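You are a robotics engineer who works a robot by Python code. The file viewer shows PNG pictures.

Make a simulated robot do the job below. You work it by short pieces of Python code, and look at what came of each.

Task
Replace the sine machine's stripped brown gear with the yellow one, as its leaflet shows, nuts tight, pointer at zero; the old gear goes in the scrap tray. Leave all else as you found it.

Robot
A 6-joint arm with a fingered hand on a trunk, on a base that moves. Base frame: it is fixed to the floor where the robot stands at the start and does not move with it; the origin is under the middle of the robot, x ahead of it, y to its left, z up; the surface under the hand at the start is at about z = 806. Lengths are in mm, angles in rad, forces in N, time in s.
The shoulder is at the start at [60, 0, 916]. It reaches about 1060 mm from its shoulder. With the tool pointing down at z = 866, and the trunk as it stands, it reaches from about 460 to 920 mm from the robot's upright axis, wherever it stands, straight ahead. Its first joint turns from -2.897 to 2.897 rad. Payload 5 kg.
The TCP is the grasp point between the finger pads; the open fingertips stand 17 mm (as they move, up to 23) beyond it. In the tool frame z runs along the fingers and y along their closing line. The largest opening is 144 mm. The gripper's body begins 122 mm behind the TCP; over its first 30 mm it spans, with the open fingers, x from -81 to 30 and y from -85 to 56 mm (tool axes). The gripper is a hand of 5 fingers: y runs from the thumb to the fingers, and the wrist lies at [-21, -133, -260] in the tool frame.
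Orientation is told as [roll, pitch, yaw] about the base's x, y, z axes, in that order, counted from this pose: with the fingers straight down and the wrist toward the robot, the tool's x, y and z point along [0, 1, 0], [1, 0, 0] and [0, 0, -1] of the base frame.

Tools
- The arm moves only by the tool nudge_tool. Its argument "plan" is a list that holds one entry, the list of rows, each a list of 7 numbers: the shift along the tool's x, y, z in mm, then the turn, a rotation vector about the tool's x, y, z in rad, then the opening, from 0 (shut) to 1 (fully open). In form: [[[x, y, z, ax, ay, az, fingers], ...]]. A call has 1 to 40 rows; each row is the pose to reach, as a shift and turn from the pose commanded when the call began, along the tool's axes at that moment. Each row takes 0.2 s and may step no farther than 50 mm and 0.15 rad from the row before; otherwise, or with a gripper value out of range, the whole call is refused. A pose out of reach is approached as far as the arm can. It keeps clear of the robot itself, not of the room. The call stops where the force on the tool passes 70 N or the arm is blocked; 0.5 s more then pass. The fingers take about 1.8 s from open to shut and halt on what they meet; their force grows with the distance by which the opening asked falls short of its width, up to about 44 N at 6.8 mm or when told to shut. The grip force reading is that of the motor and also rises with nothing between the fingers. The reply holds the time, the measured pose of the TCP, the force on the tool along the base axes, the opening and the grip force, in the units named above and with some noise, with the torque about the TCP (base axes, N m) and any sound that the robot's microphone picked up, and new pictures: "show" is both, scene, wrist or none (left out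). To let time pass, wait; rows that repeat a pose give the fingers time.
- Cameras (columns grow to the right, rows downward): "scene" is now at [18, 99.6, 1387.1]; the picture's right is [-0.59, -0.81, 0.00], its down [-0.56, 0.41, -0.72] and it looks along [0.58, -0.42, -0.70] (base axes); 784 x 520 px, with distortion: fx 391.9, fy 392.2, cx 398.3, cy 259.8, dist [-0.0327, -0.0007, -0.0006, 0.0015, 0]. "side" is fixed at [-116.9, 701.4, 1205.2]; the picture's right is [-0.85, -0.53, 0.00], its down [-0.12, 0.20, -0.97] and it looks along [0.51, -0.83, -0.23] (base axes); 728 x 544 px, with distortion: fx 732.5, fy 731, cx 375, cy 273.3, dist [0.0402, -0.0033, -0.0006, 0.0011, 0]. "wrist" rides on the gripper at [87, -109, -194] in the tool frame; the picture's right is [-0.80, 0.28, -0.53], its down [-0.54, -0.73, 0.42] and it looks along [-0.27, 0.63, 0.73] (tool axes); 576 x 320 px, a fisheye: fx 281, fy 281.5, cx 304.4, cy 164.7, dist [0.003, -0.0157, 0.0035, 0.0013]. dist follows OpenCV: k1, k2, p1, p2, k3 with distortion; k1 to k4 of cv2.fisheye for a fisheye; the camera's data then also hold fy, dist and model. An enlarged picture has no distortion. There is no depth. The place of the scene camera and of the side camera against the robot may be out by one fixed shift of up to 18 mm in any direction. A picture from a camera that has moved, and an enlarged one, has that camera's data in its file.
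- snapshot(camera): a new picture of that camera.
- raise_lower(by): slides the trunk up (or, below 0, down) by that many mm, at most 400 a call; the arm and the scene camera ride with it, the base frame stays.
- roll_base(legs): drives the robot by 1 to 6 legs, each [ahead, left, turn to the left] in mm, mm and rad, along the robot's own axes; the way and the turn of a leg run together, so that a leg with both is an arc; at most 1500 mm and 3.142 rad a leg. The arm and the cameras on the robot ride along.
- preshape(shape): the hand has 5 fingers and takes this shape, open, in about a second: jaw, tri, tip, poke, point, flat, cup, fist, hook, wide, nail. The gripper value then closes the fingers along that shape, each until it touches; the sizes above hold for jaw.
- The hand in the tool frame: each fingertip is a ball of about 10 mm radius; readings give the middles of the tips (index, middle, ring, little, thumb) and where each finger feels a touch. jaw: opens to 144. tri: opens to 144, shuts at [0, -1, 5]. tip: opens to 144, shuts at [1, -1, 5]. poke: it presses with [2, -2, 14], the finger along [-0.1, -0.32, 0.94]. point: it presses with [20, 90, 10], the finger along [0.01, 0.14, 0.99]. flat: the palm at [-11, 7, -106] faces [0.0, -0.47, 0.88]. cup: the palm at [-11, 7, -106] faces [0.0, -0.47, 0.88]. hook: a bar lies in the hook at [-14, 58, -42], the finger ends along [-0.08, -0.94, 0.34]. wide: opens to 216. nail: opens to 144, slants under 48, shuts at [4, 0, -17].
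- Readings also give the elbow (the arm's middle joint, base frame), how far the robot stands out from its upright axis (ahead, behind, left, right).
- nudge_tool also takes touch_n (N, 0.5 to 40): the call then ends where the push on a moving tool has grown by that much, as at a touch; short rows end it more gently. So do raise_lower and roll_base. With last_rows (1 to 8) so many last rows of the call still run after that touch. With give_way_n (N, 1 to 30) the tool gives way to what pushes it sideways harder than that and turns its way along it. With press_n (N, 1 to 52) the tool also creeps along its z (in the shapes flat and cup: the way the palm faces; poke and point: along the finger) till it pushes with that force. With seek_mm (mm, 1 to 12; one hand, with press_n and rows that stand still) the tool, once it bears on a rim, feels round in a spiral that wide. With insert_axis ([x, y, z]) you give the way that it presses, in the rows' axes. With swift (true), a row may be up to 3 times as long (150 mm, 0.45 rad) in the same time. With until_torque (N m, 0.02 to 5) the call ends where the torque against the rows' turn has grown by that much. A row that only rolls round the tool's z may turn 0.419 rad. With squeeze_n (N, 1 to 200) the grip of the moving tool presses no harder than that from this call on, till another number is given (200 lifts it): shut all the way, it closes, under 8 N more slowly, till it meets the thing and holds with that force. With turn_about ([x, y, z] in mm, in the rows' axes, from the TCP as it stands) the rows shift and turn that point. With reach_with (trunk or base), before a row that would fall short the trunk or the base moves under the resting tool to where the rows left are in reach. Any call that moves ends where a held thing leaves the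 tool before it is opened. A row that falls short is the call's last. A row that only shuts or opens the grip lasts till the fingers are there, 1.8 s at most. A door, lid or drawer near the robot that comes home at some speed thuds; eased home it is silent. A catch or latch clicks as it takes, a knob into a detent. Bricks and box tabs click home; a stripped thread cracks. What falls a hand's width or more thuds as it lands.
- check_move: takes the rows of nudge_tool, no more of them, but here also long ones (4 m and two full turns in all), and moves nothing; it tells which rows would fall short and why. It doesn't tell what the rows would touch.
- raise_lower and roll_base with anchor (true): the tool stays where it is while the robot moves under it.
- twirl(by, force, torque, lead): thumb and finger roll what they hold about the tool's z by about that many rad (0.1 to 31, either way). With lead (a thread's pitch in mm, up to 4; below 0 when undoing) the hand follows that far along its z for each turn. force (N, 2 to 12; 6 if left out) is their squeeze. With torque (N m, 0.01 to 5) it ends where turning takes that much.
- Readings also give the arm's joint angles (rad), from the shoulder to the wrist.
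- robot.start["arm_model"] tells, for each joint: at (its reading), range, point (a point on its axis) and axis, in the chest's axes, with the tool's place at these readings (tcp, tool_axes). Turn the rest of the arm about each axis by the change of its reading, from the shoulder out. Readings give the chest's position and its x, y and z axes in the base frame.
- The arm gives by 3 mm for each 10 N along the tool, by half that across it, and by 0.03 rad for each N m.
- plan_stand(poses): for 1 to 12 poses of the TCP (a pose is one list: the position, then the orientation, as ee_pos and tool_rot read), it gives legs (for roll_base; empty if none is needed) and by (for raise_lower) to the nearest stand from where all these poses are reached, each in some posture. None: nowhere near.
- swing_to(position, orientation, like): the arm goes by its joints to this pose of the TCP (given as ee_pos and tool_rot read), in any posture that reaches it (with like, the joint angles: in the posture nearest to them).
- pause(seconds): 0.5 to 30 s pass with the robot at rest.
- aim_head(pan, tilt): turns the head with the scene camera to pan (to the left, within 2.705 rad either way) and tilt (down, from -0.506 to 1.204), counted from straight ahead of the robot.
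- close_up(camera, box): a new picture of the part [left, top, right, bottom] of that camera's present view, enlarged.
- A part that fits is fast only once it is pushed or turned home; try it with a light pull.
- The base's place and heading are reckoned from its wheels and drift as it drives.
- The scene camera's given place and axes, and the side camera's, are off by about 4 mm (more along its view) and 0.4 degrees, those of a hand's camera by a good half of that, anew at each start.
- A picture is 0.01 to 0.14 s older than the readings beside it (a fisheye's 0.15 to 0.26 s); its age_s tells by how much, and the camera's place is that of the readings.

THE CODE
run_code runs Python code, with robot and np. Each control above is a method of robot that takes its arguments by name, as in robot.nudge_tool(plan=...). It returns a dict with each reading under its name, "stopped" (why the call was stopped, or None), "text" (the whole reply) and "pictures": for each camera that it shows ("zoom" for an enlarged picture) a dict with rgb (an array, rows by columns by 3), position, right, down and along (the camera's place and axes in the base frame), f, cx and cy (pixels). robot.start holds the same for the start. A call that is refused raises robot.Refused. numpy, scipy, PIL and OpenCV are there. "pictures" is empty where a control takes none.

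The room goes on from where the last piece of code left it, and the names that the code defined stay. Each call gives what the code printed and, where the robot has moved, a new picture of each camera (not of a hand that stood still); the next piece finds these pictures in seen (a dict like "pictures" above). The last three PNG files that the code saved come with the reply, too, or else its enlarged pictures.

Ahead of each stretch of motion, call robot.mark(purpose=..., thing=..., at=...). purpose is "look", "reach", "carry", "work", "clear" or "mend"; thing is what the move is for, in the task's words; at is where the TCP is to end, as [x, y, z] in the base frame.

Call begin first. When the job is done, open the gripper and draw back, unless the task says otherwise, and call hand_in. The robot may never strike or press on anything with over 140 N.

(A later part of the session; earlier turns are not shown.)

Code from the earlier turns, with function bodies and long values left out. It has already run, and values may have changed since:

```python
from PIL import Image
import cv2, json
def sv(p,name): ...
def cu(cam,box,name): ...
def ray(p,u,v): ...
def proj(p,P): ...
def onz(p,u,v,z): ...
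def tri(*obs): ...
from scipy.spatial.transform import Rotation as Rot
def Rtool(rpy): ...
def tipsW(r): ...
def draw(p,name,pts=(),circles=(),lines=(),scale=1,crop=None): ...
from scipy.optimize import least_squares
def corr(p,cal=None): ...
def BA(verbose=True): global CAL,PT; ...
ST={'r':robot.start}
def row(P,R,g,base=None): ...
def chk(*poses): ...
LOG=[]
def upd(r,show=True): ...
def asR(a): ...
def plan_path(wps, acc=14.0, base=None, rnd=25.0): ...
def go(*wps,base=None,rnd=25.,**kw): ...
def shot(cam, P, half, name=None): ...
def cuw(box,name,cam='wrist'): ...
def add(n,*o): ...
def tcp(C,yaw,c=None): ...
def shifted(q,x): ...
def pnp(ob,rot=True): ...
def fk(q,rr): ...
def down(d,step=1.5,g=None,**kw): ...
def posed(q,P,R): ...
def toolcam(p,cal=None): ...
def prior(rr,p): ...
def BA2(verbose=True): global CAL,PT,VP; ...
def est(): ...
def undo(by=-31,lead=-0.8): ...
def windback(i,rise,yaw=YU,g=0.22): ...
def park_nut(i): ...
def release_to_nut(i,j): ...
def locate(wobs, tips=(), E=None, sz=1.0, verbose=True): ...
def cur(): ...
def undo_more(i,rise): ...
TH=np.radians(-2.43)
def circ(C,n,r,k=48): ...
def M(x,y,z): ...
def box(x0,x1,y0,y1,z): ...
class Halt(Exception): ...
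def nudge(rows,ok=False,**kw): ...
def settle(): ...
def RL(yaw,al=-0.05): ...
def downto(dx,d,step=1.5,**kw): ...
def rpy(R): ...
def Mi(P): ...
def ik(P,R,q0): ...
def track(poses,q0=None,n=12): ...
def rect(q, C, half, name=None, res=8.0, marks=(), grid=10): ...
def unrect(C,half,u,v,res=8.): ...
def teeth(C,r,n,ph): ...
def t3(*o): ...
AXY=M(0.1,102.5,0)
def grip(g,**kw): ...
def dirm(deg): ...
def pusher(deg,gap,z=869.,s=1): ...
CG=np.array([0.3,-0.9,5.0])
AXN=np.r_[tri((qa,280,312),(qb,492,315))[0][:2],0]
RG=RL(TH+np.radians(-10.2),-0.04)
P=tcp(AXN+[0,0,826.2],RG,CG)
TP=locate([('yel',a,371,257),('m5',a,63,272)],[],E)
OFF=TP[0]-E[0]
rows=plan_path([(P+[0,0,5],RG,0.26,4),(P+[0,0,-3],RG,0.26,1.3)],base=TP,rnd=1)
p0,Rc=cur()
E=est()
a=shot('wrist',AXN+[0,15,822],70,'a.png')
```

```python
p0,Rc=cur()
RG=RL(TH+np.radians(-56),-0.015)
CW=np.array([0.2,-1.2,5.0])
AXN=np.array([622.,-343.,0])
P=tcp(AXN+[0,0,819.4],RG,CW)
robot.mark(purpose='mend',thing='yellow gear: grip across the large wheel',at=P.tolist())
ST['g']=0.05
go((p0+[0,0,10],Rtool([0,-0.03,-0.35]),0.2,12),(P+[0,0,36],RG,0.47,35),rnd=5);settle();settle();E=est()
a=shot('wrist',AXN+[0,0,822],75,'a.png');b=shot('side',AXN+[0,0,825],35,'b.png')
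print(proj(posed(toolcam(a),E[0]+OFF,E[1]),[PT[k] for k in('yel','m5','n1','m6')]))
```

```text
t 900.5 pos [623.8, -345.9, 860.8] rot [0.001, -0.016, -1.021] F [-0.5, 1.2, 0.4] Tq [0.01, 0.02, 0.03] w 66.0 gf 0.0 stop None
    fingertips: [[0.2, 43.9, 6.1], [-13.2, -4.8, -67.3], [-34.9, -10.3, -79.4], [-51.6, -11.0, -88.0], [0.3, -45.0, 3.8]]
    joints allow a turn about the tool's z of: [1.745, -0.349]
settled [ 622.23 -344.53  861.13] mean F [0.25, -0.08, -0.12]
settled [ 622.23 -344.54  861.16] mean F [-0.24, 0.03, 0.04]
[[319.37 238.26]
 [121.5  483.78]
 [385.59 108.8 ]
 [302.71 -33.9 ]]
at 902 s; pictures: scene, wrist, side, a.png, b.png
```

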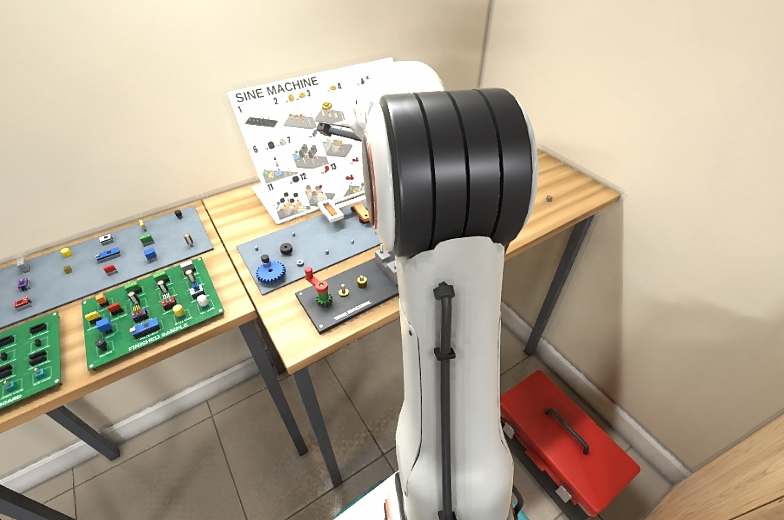

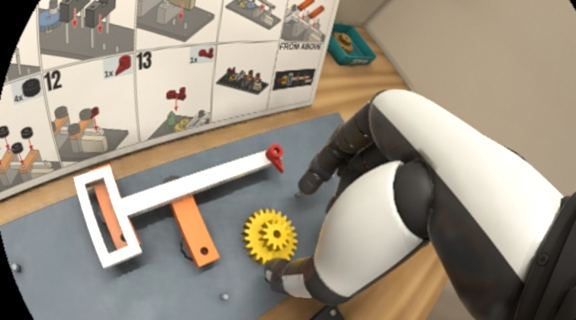

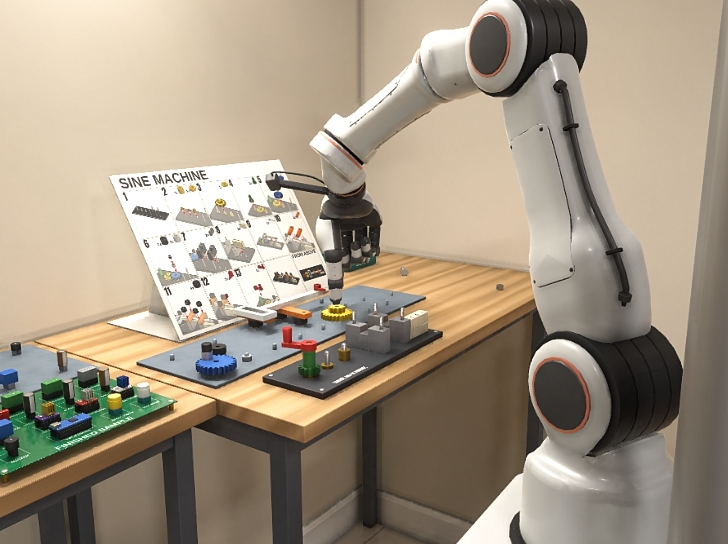

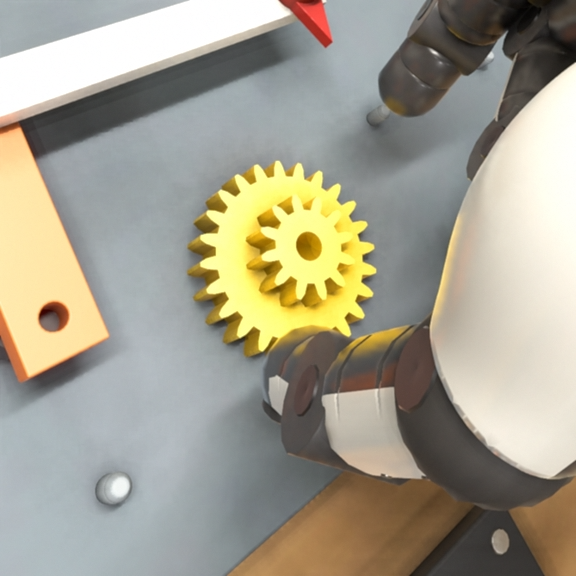

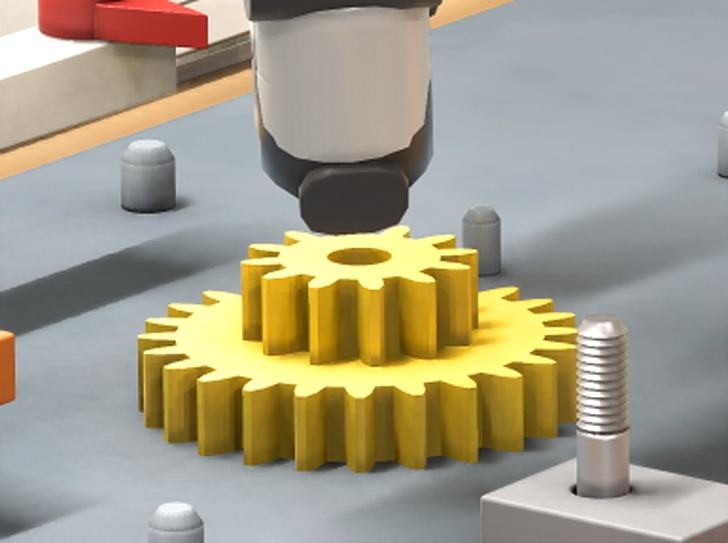

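```python
import inspect
print(ST.keys()); print(OFF); print(est())
```

```text
dict_keys(['r', 'g'])
[-1.39  1.12  0.04]
(array([ 623.62, -345.66,  861.12]), array([[ 0.85,  0.52,  0.01],
       [ 0.52, -0.85, -0.01],
       [-0.  ,  0.02, -1.  ]]))
at 902 s; pictures: none, as the robot has not moved
```

```python
print(cur()[0], ST['r']['fingertips'], ST['r']['width'])
YC=np.array([622.5,-343.5,817.2])
w=dict(robot.snapshot(camera='wrist')['pictures']['wrist']);w['cam']='w'
Image.fromarray(cv2.resize(w['rgb'],None,fx=2,fy=2,interpolation=cv2.INTER_CUBIC)).save('w.png')
sv(a,'a.png'); sv(b,'b.png')
print(a['f'],a['rgb'].shape,b['f'],b['rgb'].shape)
```

```text
[ 622.23 -344.54  861.16] [[0.2, 43.9, 6.1], [-13.2, -4.8, -67.3], [-34.9, -10.3, -79.4], [-51.6, -11.0, -88.0], [0.3, -45.0, 3.8]] 66.1
896.6 (576, 576, 3) 10178.7 (543, 728, 3)
at 902 s; pictures: w.png, a.png, b.png
```

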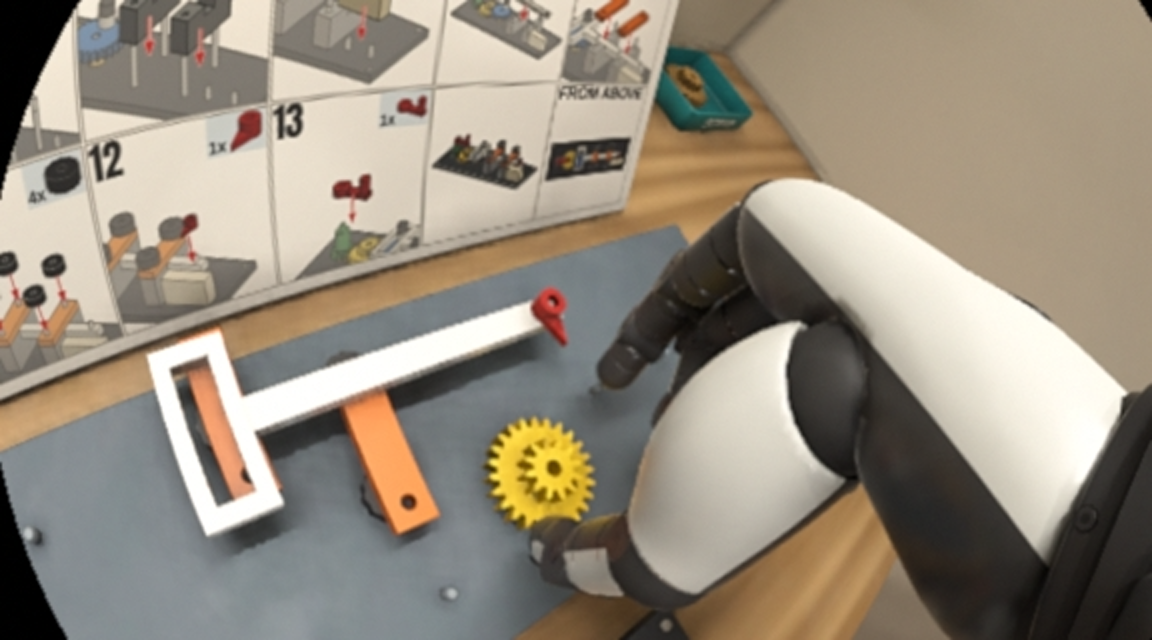

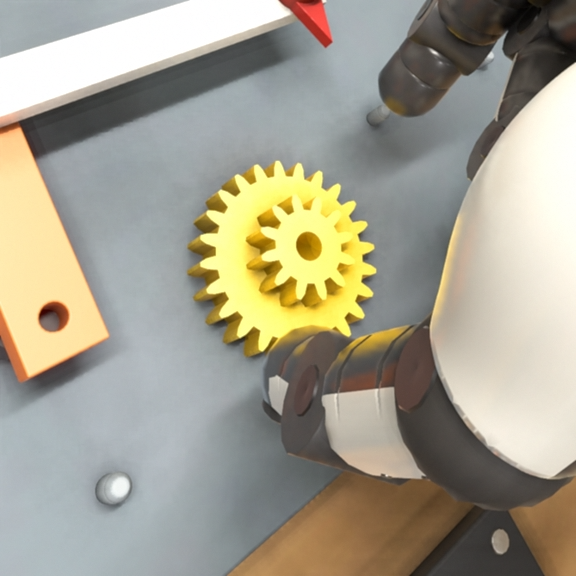

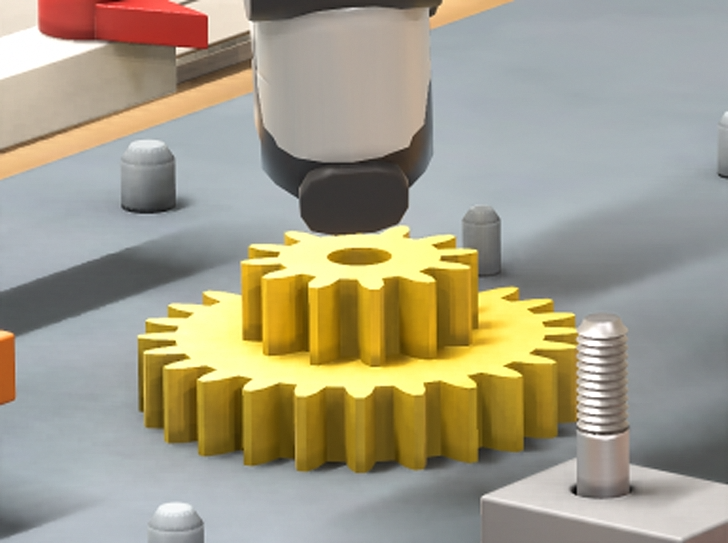

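```python
E=est()
for k in ['m1','m2','m3','m5','m6']: print(k,PT[k],proj(posed(toolcam(a),E[0]+OFF,E[1]),PT[k]))
TP=locate([('m5',a,118,486)],(),(E[0]+OFF,E[1]))
qa=posed(toolcam(a),*TP)
h1=onz(qa,309,246,828.1);h2=onz(corr(b),359,256,828.1);print(h1,h2,tri([(qa,309,246),(corr(b),359,256)]) if False else '')
C=h1.copy()
rect(qa,C,22,'a.png',res=14,marks=[(C,15.4),(C,4.15)]+teeth(C,15.4,12,0))
C2=np.r_[C[:2],817.2]
rect(qa,C2,36,'b.png',res=10,marks=[(C2,28.8)]+teeth(C2,28.8,24,0))
```

```text
m1 [705.02 -27.54 815.18] [-3735.12  1541.49]
m2 [ 701.61 -114.54  815.12] [-1267.09   600.66]
m3 [ 604.91 -147.22  815.63] [-620.97 1024.72]
m5 [ 599.48 -270.8   815.85] [121.5  483.78]
m6 [ 702.43 -405.59  815.55] [302.71 -33.9 ]
shift [-0.09 -0.89  0.04] [-0.01  0.01  0.02] res [ 0.04 -0.02]
[ 621.   -342.23  828.1 ] [ 621.17 -341.32  828.1 ]
at 902 s; pictures: a.png, b.png
```

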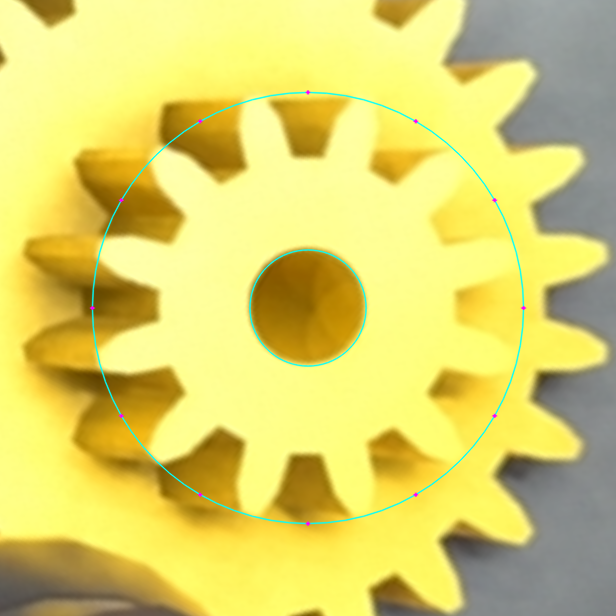

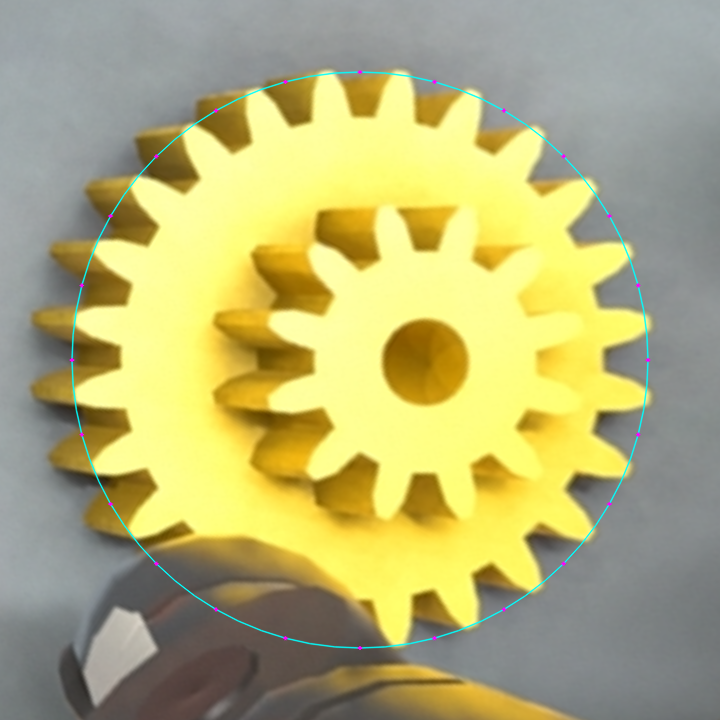

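```python
OFF=TP[0]-E[0];print(OFF)
pin=onz(qa,375,119,807);pin2=onz(corr(b),481,272,807);print(pin,pin2)
YC=np.array([621.05,-342.0,817.2])
RG=RL(TH+np.radians(-60.5),-0.018)
CW=np.array([0.2,-1.2,5])
P=tcp(np.r_[YC[:2],819.6],RG,CW);print(P)
ft=np.array(ST['r']['fingertips'])
for k in (0,4): print(P+RG@ft[k], np.linalg.norm((P+RG@ft[k]-pin)[:2]))
print(cur()[0]+cur()[1]@ft[0],cur()[0]+cur()[1]@ft[4])
print([ (l['width'],l['fingertips'][0],l['fingertips'][4]) for l in LOG[-14:]])
```

```text
[-1.48  0.24  0.08]
[ 642.96 -404.39  807.  ] [ 644.8  -403.74  807.  ]
[ 621.38 -343.08  824.62]
[ 641.58 -382.17  819.31] 22.2624508665545
[ 601.2  -302.94  820.01] 109.71044460084059
[ 645.36 -382.78  855.77] [ 598.84 -307.    856.72]
[(31.1, [-0.4, 26.7, 6.3], [0.4, -25.7, 3.9]), (40.6, [-0.2, 30.8, 6.2], [0.1, -31.8, 4.0]), (40.1, [-0.2, 29.3, 6.1], [0.1, -31.8, 4.0]), (40.1, [-0.2, 29.3, 6.1], [0.1, -31.8, 4.0]), (40.1, [-0.2, 29.3, 6.1], [0.1, -31.8, 4.0]), (38.7, [-0.2, 29.3, 6.1], [-0.1, -30.6, 4.2]), (38.7, [-0.2, 29.3, 6.1], [-0.1, -30.6, 4.2]), (37.8, [-0.5, 28.5, 5.4], [-0.5, -29.9, 4.4]), (27.4, [0.5, 21.3, 4.9], [-1.0, -25.8, 4.3]), (8.7, [1.5, 15.3, 6.3], [1.0, -16.0, 4.5]), (0.1, [2.4, 6.6, 6.0], [0.0, -9.5, 4.2]), (66.0, [0.2, 43.9, 6.1], [0.3, -45.0, 3.8]), (66.1, [0.2, 43.9, 6.1], [0.3, -45.0, 3.8]), (66.1, [0.2, 43.9, 6.1], [0.3, -45.0, 3.8])]
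at 902 s; pictures: none, as the robot has not moved
```

```python
robot.mark(purpose='mend',thing='yellow gear',at=[621.4,-343.1,825])
go((P+[0,0,12],RG,None,10),(P+[0,0,4],RG,None,5))
r=downto((P-cur()[0])[:2]*0.8,6,1.5,touch_n=2.0)
settle()
b=shot('side',YC+[0,0,5],45,'b.png');a=shot('wrist',YC,60,'a.png')
```

```text
t 902.9 pos [622.0, -341.9, 827.8] rot [0.001, -0.022, -1.097] F [-0.7, 1.1, -0.7] Tq [-0.04, 0.03, 0.0] w 66.1 gf 0.1 stop None
    fingertips: [[0.2, 43.9, 6.1], [-13.2, -4.8, -67.3], [-34.9, -10.3, -79.4], [-51.6, -11.0, -88.0], [0.3, -45.0, 3.8]]
    joints allow a turn about the tool's z of: [1.745, -0.349]
t 904.4 pos [624.3, -344.4, 823.8] rot [0.001, -0.022, -1.097] F [-0.3, 1.0, 0.1] Tq [0.02, -0.03, 0.01] w 65.9 gf 0.0 stop stopped in row 4: the force on the tool changed by as much as was asked; the commanded pose now lies on the row's line, as far along as the tool got
    fingertips: [[0.2, 43.9, 6.1], [-13.2, -4.8, -67.3], [-34.9, -10.3, -79.4], [-51.6, -11.0, -88.0], [0.3, -45.0, 3.8]]
    touch: [-, -, -, -, [6.0, -50.8, 17.2]]
    joints allow a turn about the tool's z of: [1.745, -0.349]
    stopped in row 4: the force on the tool changed by as much as was asked; the commanded pose now lies on the row's line, as far along as the tool got
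settled [ 622.52 -343.03  824.98] mean F [0.13, -0.28, -0.07]
at 905 s; pictures: scene, wrist, side, b.png, a.png
```

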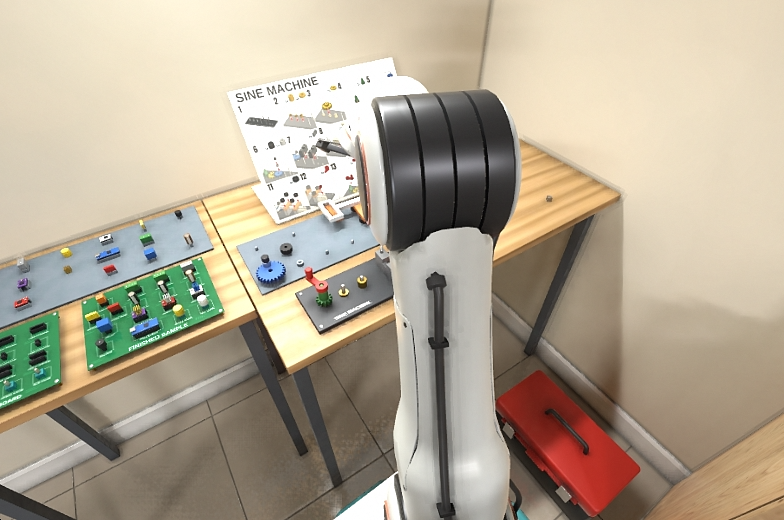

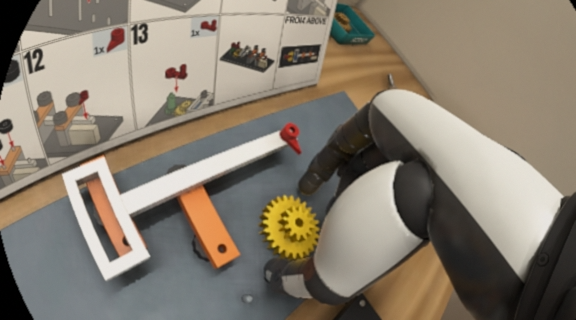

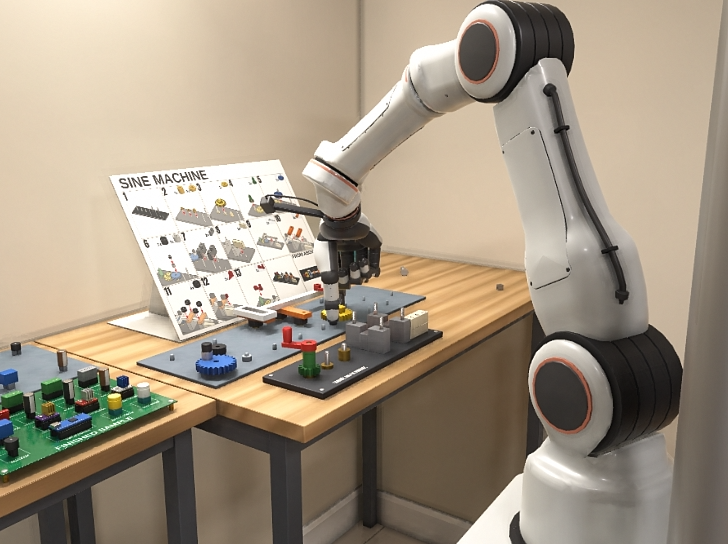

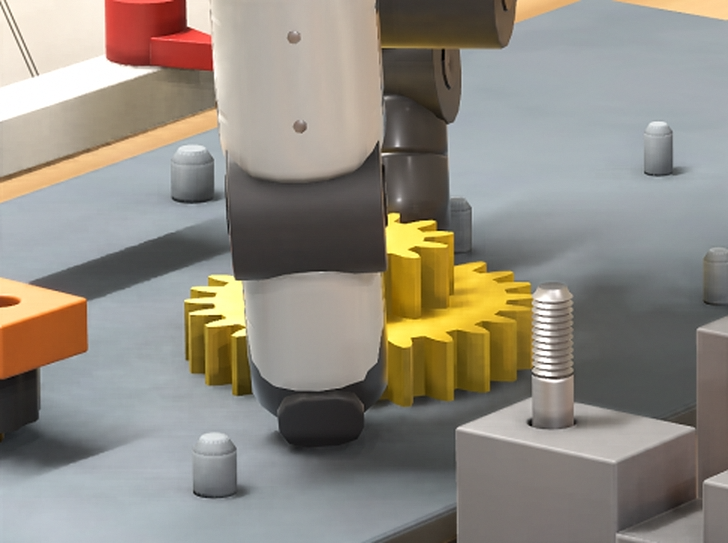

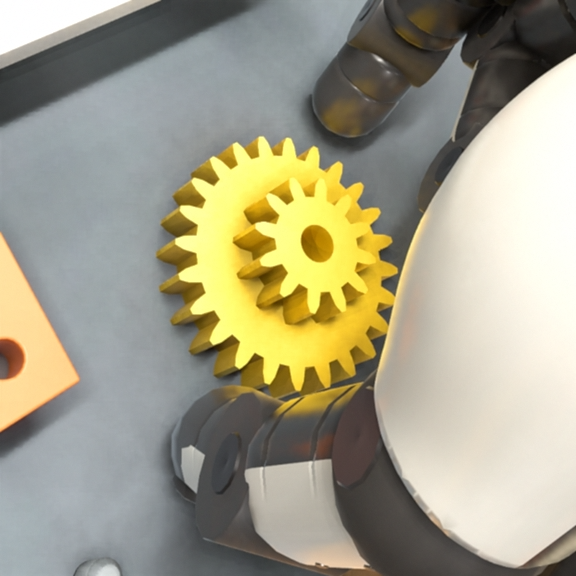

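```python
P0,Rc=cur()
q=posed(toolcam(a),P0,Rc)
h=onz(q,317,243,828.1);print(h,Rc.T@(h-P0))
ft=np.array(ST['r']['fingertips'])
draw(q,'a.png',pts=[P0+Rc@ft[0],P0+Rc@ft[4]],circles=[(np.r_[h[:2],817.2],28.8)],lines=[circ(P0+Rc@ft[k],P0+Rc@ft[k]-q['position'],10) for k in (0,4)])
qb=corr(b)
draw(qb,'b.png',pts=[P0+Rc@ft[0],P0+Rc@ft[4]],circles=[(YC,28.8)],lines=[circ(P0+Rc@ft[k],P0+Rc@ft[k]-qb['position'],10) for k in (0,4)])
print(chk((np.r_[AXY[:2],860],[0,0,-0.17])))
```

```text
[ 621.19 -342.47  828.1 ] [-0.92 -1.04 -3.15]
every row is in reach
fingertips at the last pose, as now bent (base frame): [[526.0, -125.0, 854.0], [476.0, -128.0, 927.0], [467.0, -150.0, 939.0], [463.0, -165.0, 948.0], [439.0, -109.0, 856.0]]
at 905 s; pictures: scene, wrist, side, a.png, b.png
```

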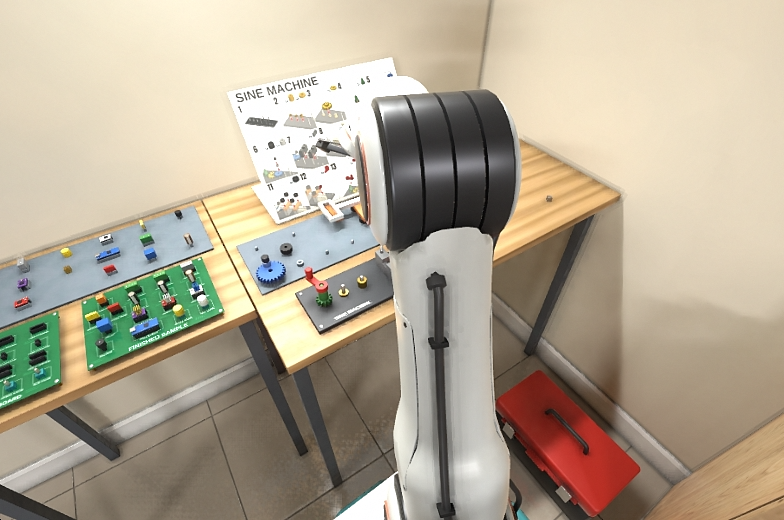

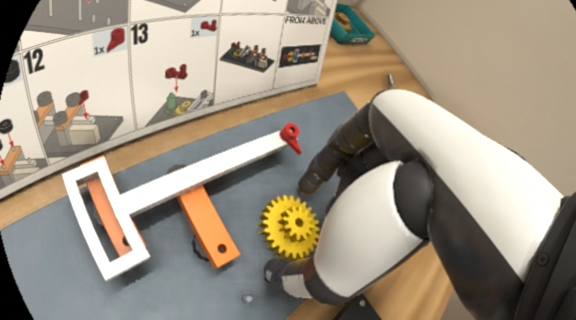

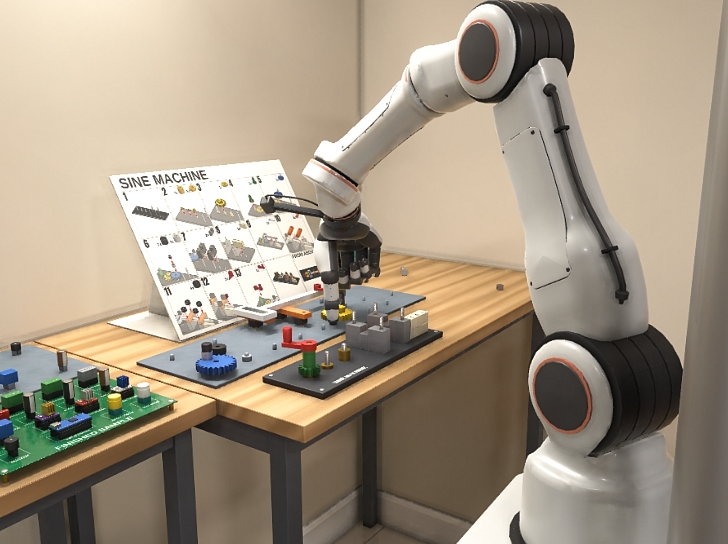

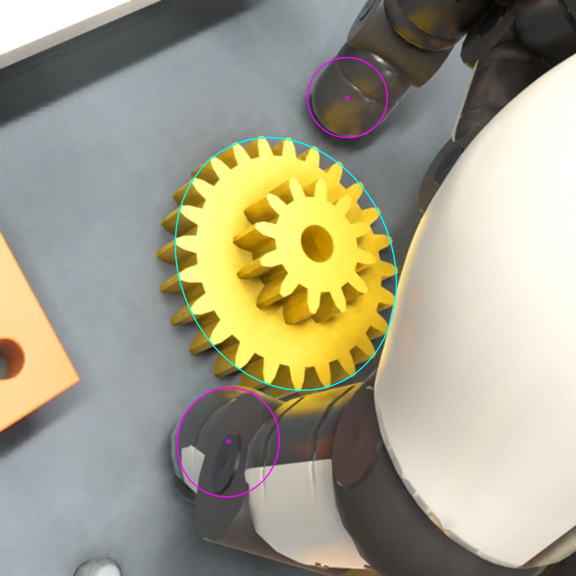

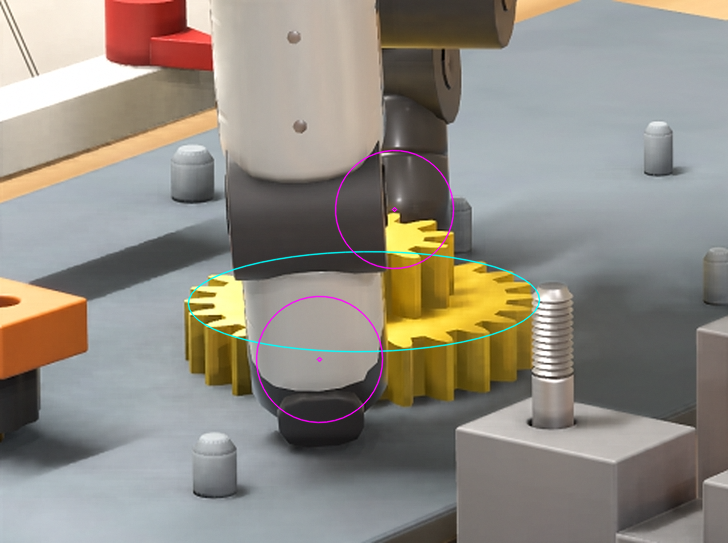

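```python
r=nudge([[-1.1,0,0,0,0,0,ST['g']],[-1.1,0,0,0,0,0,0.25]],squeeze_n=14)
settle();upd(ST['r'])
b=shot('side',YC+[0,0,5],45,'b.png');a=shot('wrist',YC,60,'a.png')
```

```text
t 906.4 pos [624.8, -344.0, 828.0] rot [0.005, -0.024, -1.1] F [0.5, -0.9, 7.6] Tq [0.03, -0.01, -0.01] w 41.8 gf 11.6 stop None
    fingertips: [[2.2, 28.0, 5.4], [-12.7, -6.2, -77.0], [-35.2, -9.3, -87.3], [-50.6, -9.7, -94.7], [1.0, -26.3, 3.8]]
    touch: [[-1.7, 28.1, 14.7], -, -, -, [-1.2, -27.6, 13.5]]
    joints allow a turn about the tool's z of: [1.745, -0.349]
settled [ 622.51 -344.    829.03] mean F [0.33, -0.71, 7.5]
t 906.9 pos [624.6, -343.7, 827.9] rot [0.005, -0.021, -1.099] F [-0.4, -0.6, 7.7] Tq [0.08, 0.07, 0.0] w 42.2 gf 13.9 stop None
    mean force: [0.33, -0.71, 7.5]
    fingertips: [[0.3, 26.9, 5.0], [-11.9, -3.8, -80.8], [-36.1, -7.6, -91.5], [-52.5, -7.6, -99.5], [1.0, -26.3, 3.8]]
    touch: [[-3.6, 27.8, 15.5], -, -, -, [-1.3, -28.8, 12.7]]
at 907 s; pictures: scene, wrist, side, b.png, a.png
```

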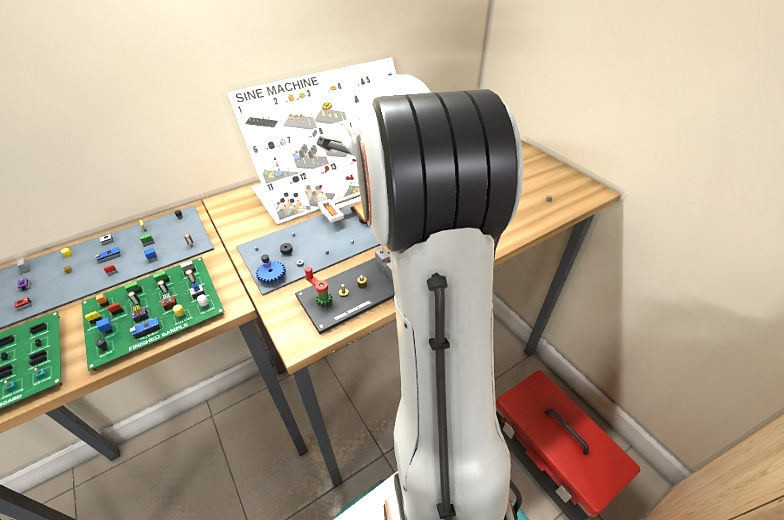

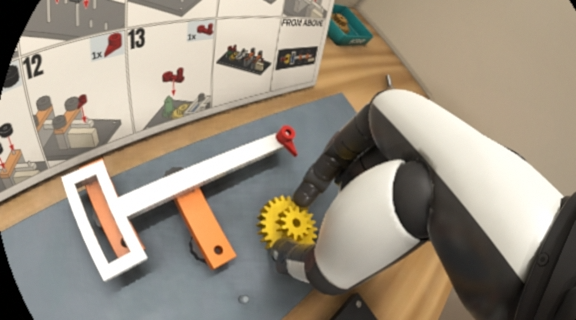

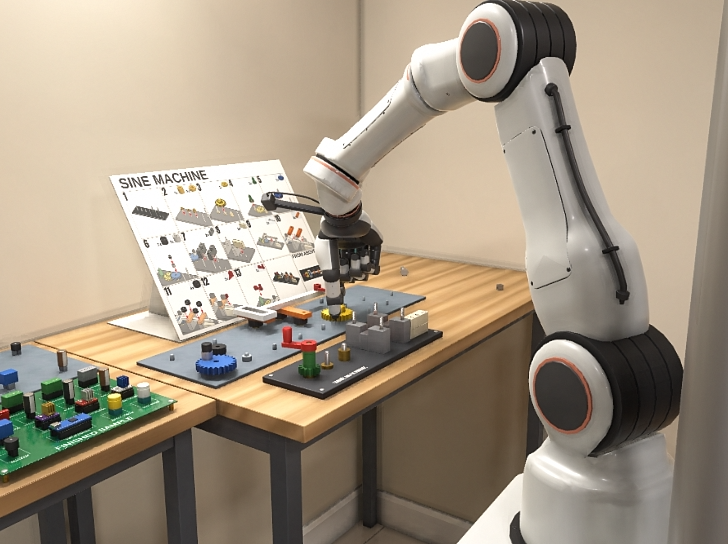

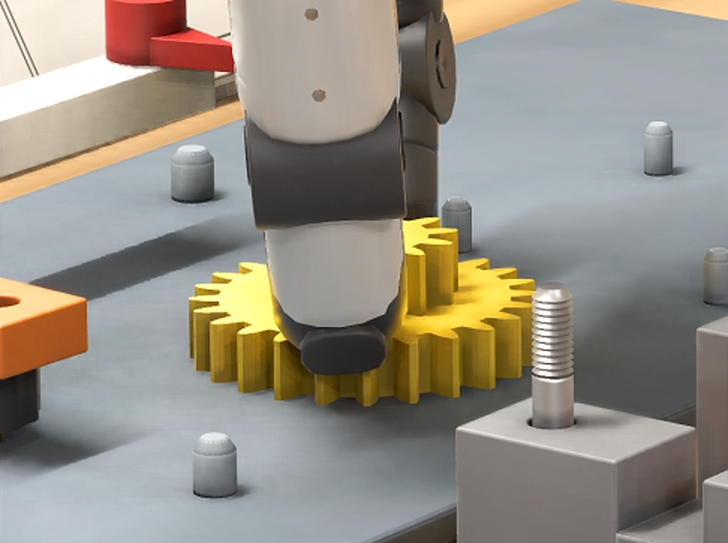

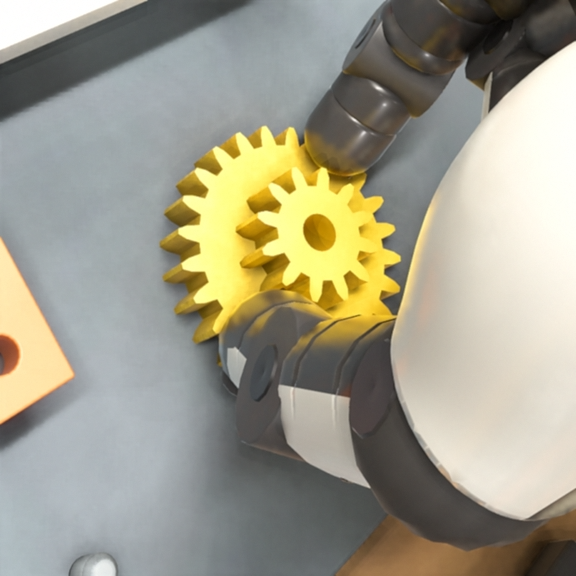

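```python
robot.mark(purpose='carry',thing='yellow gear',at=[float(AXY[0]),float(AXY[1]),838])
dz=[2,4,6,8,10.5,14,19,26]
r=nudge([[0,0,-d,0,0,0,ST['g']] for d in dz])
settle();upd(ST['r'])
b=shot('side',YC+[0,0,25],45,'b.png');a=shot('wrist',YC+[0,0,22],50,'a.png')
```

```text
t 908.9 pos [622.8, -343.2, 850.5] rot [0.004, -0.019, -1.099] F [-0.6, 0.4, 0.5] Tq [-0.01, -0.01, 0.04] w 42.3 gf 13.7 stop None
    fingertips: [[1.2, 26.9, 3.5], [-11.9, -3.0, -83.1], [-35.7, -5.3, -93.0], [-52.4, -7.8, -100.2], [0.7, -27.3, 3.6]]
    touch: [[-3.2, 27.6, 15.2], -, -, -, [-2.6, -30.1, 14.8]]
    joints allow a turn about the tool's z of: [1.571, -0.349]
settled [ 621.08 -343.48  851.55] mean F [0.25, -0.1, -0.25]
t 909.4 pos [622.8, -343.3, 850.1] rot [0.003, -0.018, -1.099] F [-1.2, 0.1, 0.0] Tq [-0.04, 0.02, 0.02] w 42.3 gf 13.8 stop None
    mean force: [0.25, -0.1, -0.25]
    fingertips: [[1.2, 26.9, 3.5], [-11.9, -3.0, -83.1], [-35.7, -5.3, -93.0], [-52.4, -7.8, -100.2], [0.7, -27.3, 3.6]]
    touch: [[-2.3, 27.4, 14.9], -, -, -, [-3.3, -28.9, 14.4]]
at 909 s; pictures: scene, wrist, side, b.png, a.png
```

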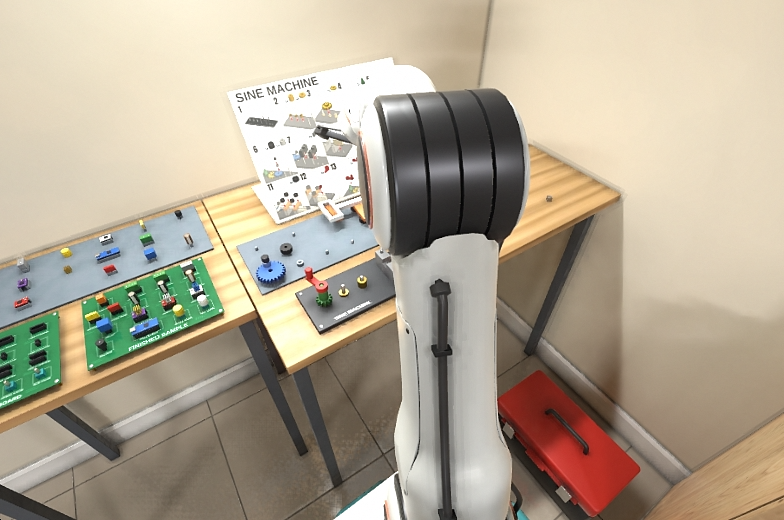

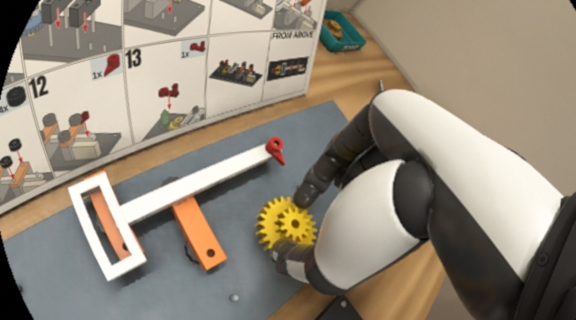

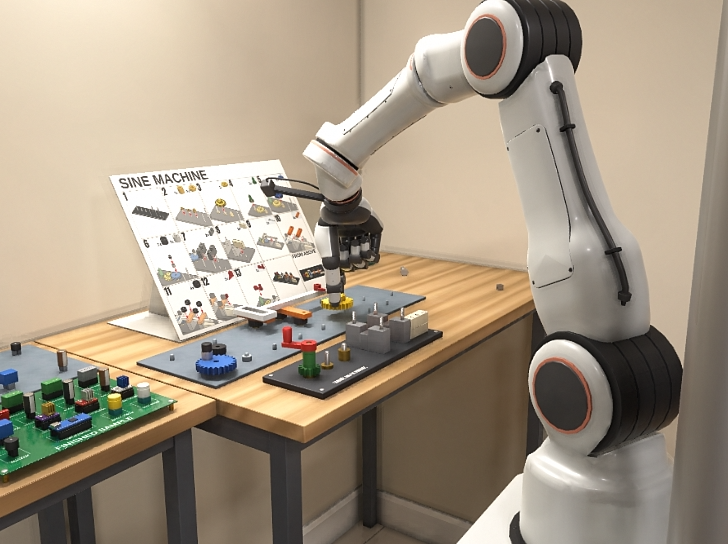

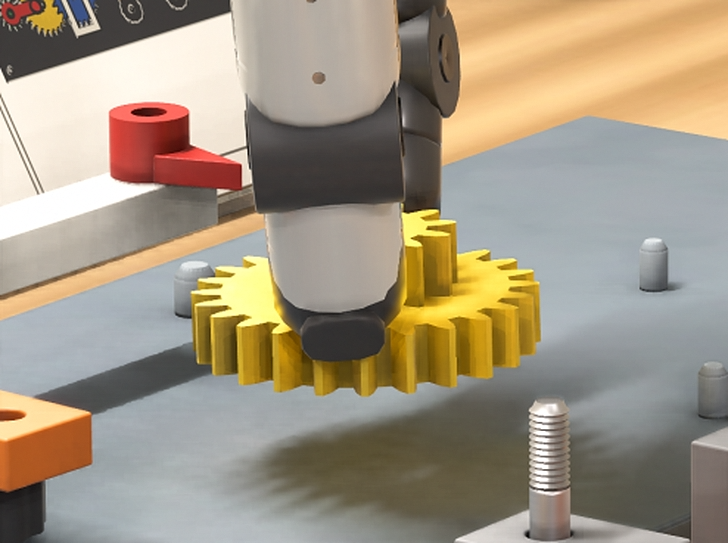

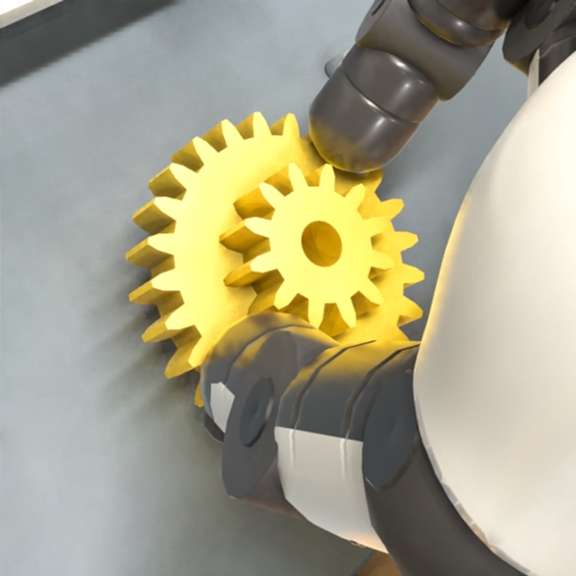

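```python
P0,Rc=cur()
qt=toolcam(a)
sm=np.array([(327,165),(292,164),(262,183),(246,222),(252,266),(277,303),(315,327),(352,326),(381,302),(393,264),(385,223),(360,186)],float)
bg=np.array([(291,114),(257,112),(225,120),(196,138),(174,165),(160,199),(154,237),(155,280),(166,323),(402,202),(416,238),(425,275),(423,313)],float)
def gearpts(x,P0,Rc):
    C=x[:3];Rg=Rot.from_rotvec([x[3],x[4],0]).as_matrix()
    s=np.array([C+Rg@(15.4*dirm(x[5]+30*k)+[0,0,10.9]) for k in range(12)])
    g=np.array([C+Rg@(28.8*dirm(x[5]-7.5+15*k)) for k in range(24)])
    return s,g,C+Rg@[0,0,10.9]
def fitgear(q,sm,bg,hole,x0):
    def f(x):
        s,g,h=gearpts(x,P0,Rc);us=proj(q,s);ug=proj(q,g);r=[]
        for p in sm: d=us-p;r+=list(d[np.argmin((d**2).sum(1))])
        for p in bg: d=ug-p;r+=list(d[np.argmin((d**2).sum(1))])
        r+=list(2*(proj(q,h)-hole))
        return np.array(r)
    o=least_squares(f,x0,x_scale=[1,1,1,.01,.01,1]);return o.x,np.sqrt((o.fun**2).mean())
q=posed(qt,P0,Rc)
best=min((fitgear(q,sm,bg,np.array([322,243]),np.r_[621,-342.5,837.7,0,0,ph]) for ph in (0,10,20)),key=lambda t:t[1]);print(best)
x=best[0];s,g,h=gearpts(x,P0,Rc)
print('big top centre in tool',Rc.T@(x[:3]-P0))
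draw(q,'a.png',pts=list(s)+list(g)+[h],scale=1.5)
Rg=Rot.from_rotvec([x[3],x[4],0]).as_matrix()
draw(corr(b),'b.png',pts=list(s)+list(g)+list(g-Rg@[0,0,10]),scale=1.3)
```

```text
(array([ 620.1 , -344.72,  836.32,   -0.03,    0.  ,   13.84]), np.float64(1.4531288342495041))
big top centre in tool [-1.47  0.38 15.24]
at 909 s; pictures: a.png, b.png
```

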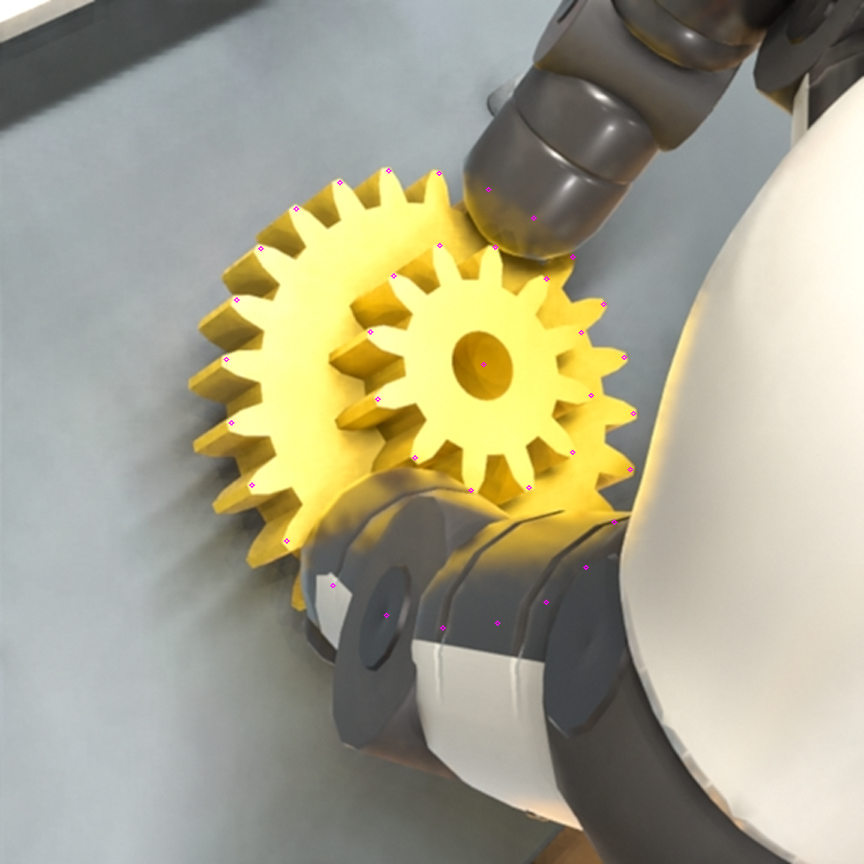

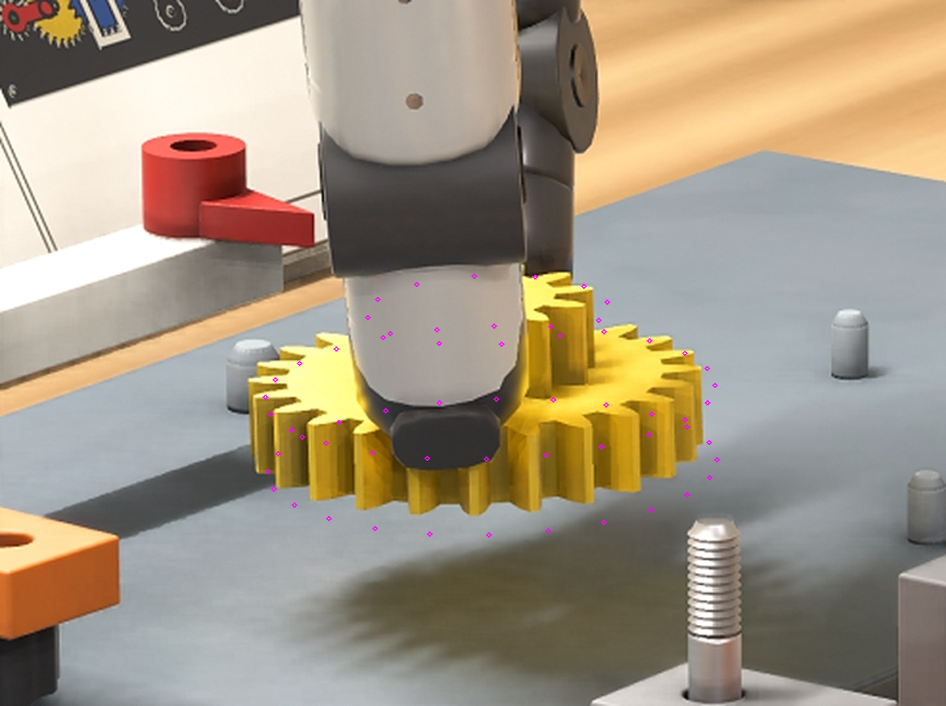

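```python
qb=corr(b)
sb_bot=np.array([(218,378),(246,387),(280,392),(321,395),(366,396),(410,393),(451,387),(488,378),(514,367),(533,353)],float)
sb_top=np.array([(198,311),(216,320),(246,328),(452,322),(487,315),(515,306),(533,295),(538,283),(530,271),(513,260),(486,251)],float)
def gearpts(x,P0=None,Rc=None,rb=28.6):
    C=x[:3];Rg=Rot.from_rotvec([x[3],x[4],0]).as_matrix()
    s=np.array([C+Rg@(15.4*dirm(x[5]+30*k)+[0,0,11]) for k in range(12)])
    g=np.array([C+Rg@(rb*dirm(x[5]-7.5+15*k)) for k in range(24)])
    return s,g,C+Rg@[0,0,11],g-Rg@[0,0,10]
def nn(u,pts): return [c for p in pts for c in (u-p)[np.argmin(((u-p)**2).sum(1))]]
def f(x):
    s,g,h,gb=gearpts(x);qq=posed(qt,P0+np.r_[x[6:8],0],Rc)
    return np.r_[nn(proj(qq,s),sm),nn(proj(qq,g),bg),2*(proj(qq,h)-[322,243]),np.array(nn(proj(qb,g),sb_top))/2,np.array(nn(proj(qb,gb),sb_bot))/2,x[6:8]*2]
o=least_squares(f,np.r_[621.5,-343,838.6,0,0,14,0,0],x_scale=[1,1,1,.01,.01,1,1,1]);x=o.x;print(np.round(x,3).tolist(),np.sqrt((o.fun**2).mean()))
Pt=P0+np.r_[x[6:8],0]
GT=Rc.T@(x[:3]-Pt);print('in tool',GT)
s,g,h,gb=gearpts(x)
draw(posed(qt,Pt,Rc),'a.png',pts=list(s)+list(g)+[h],scale=1.5)
draw(qb,'b.png',pts=list(s)+list(g)+list(gb),scale=1.3)
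```

```text
[621.318, -343.522, 838.529, -0.03, 0.013, 13.769, 1.016, -0.346] 1.4655730277565893
in tool [-0.59 -0.87 13.01]
at 909 s; pictures: a.png, b.png
```

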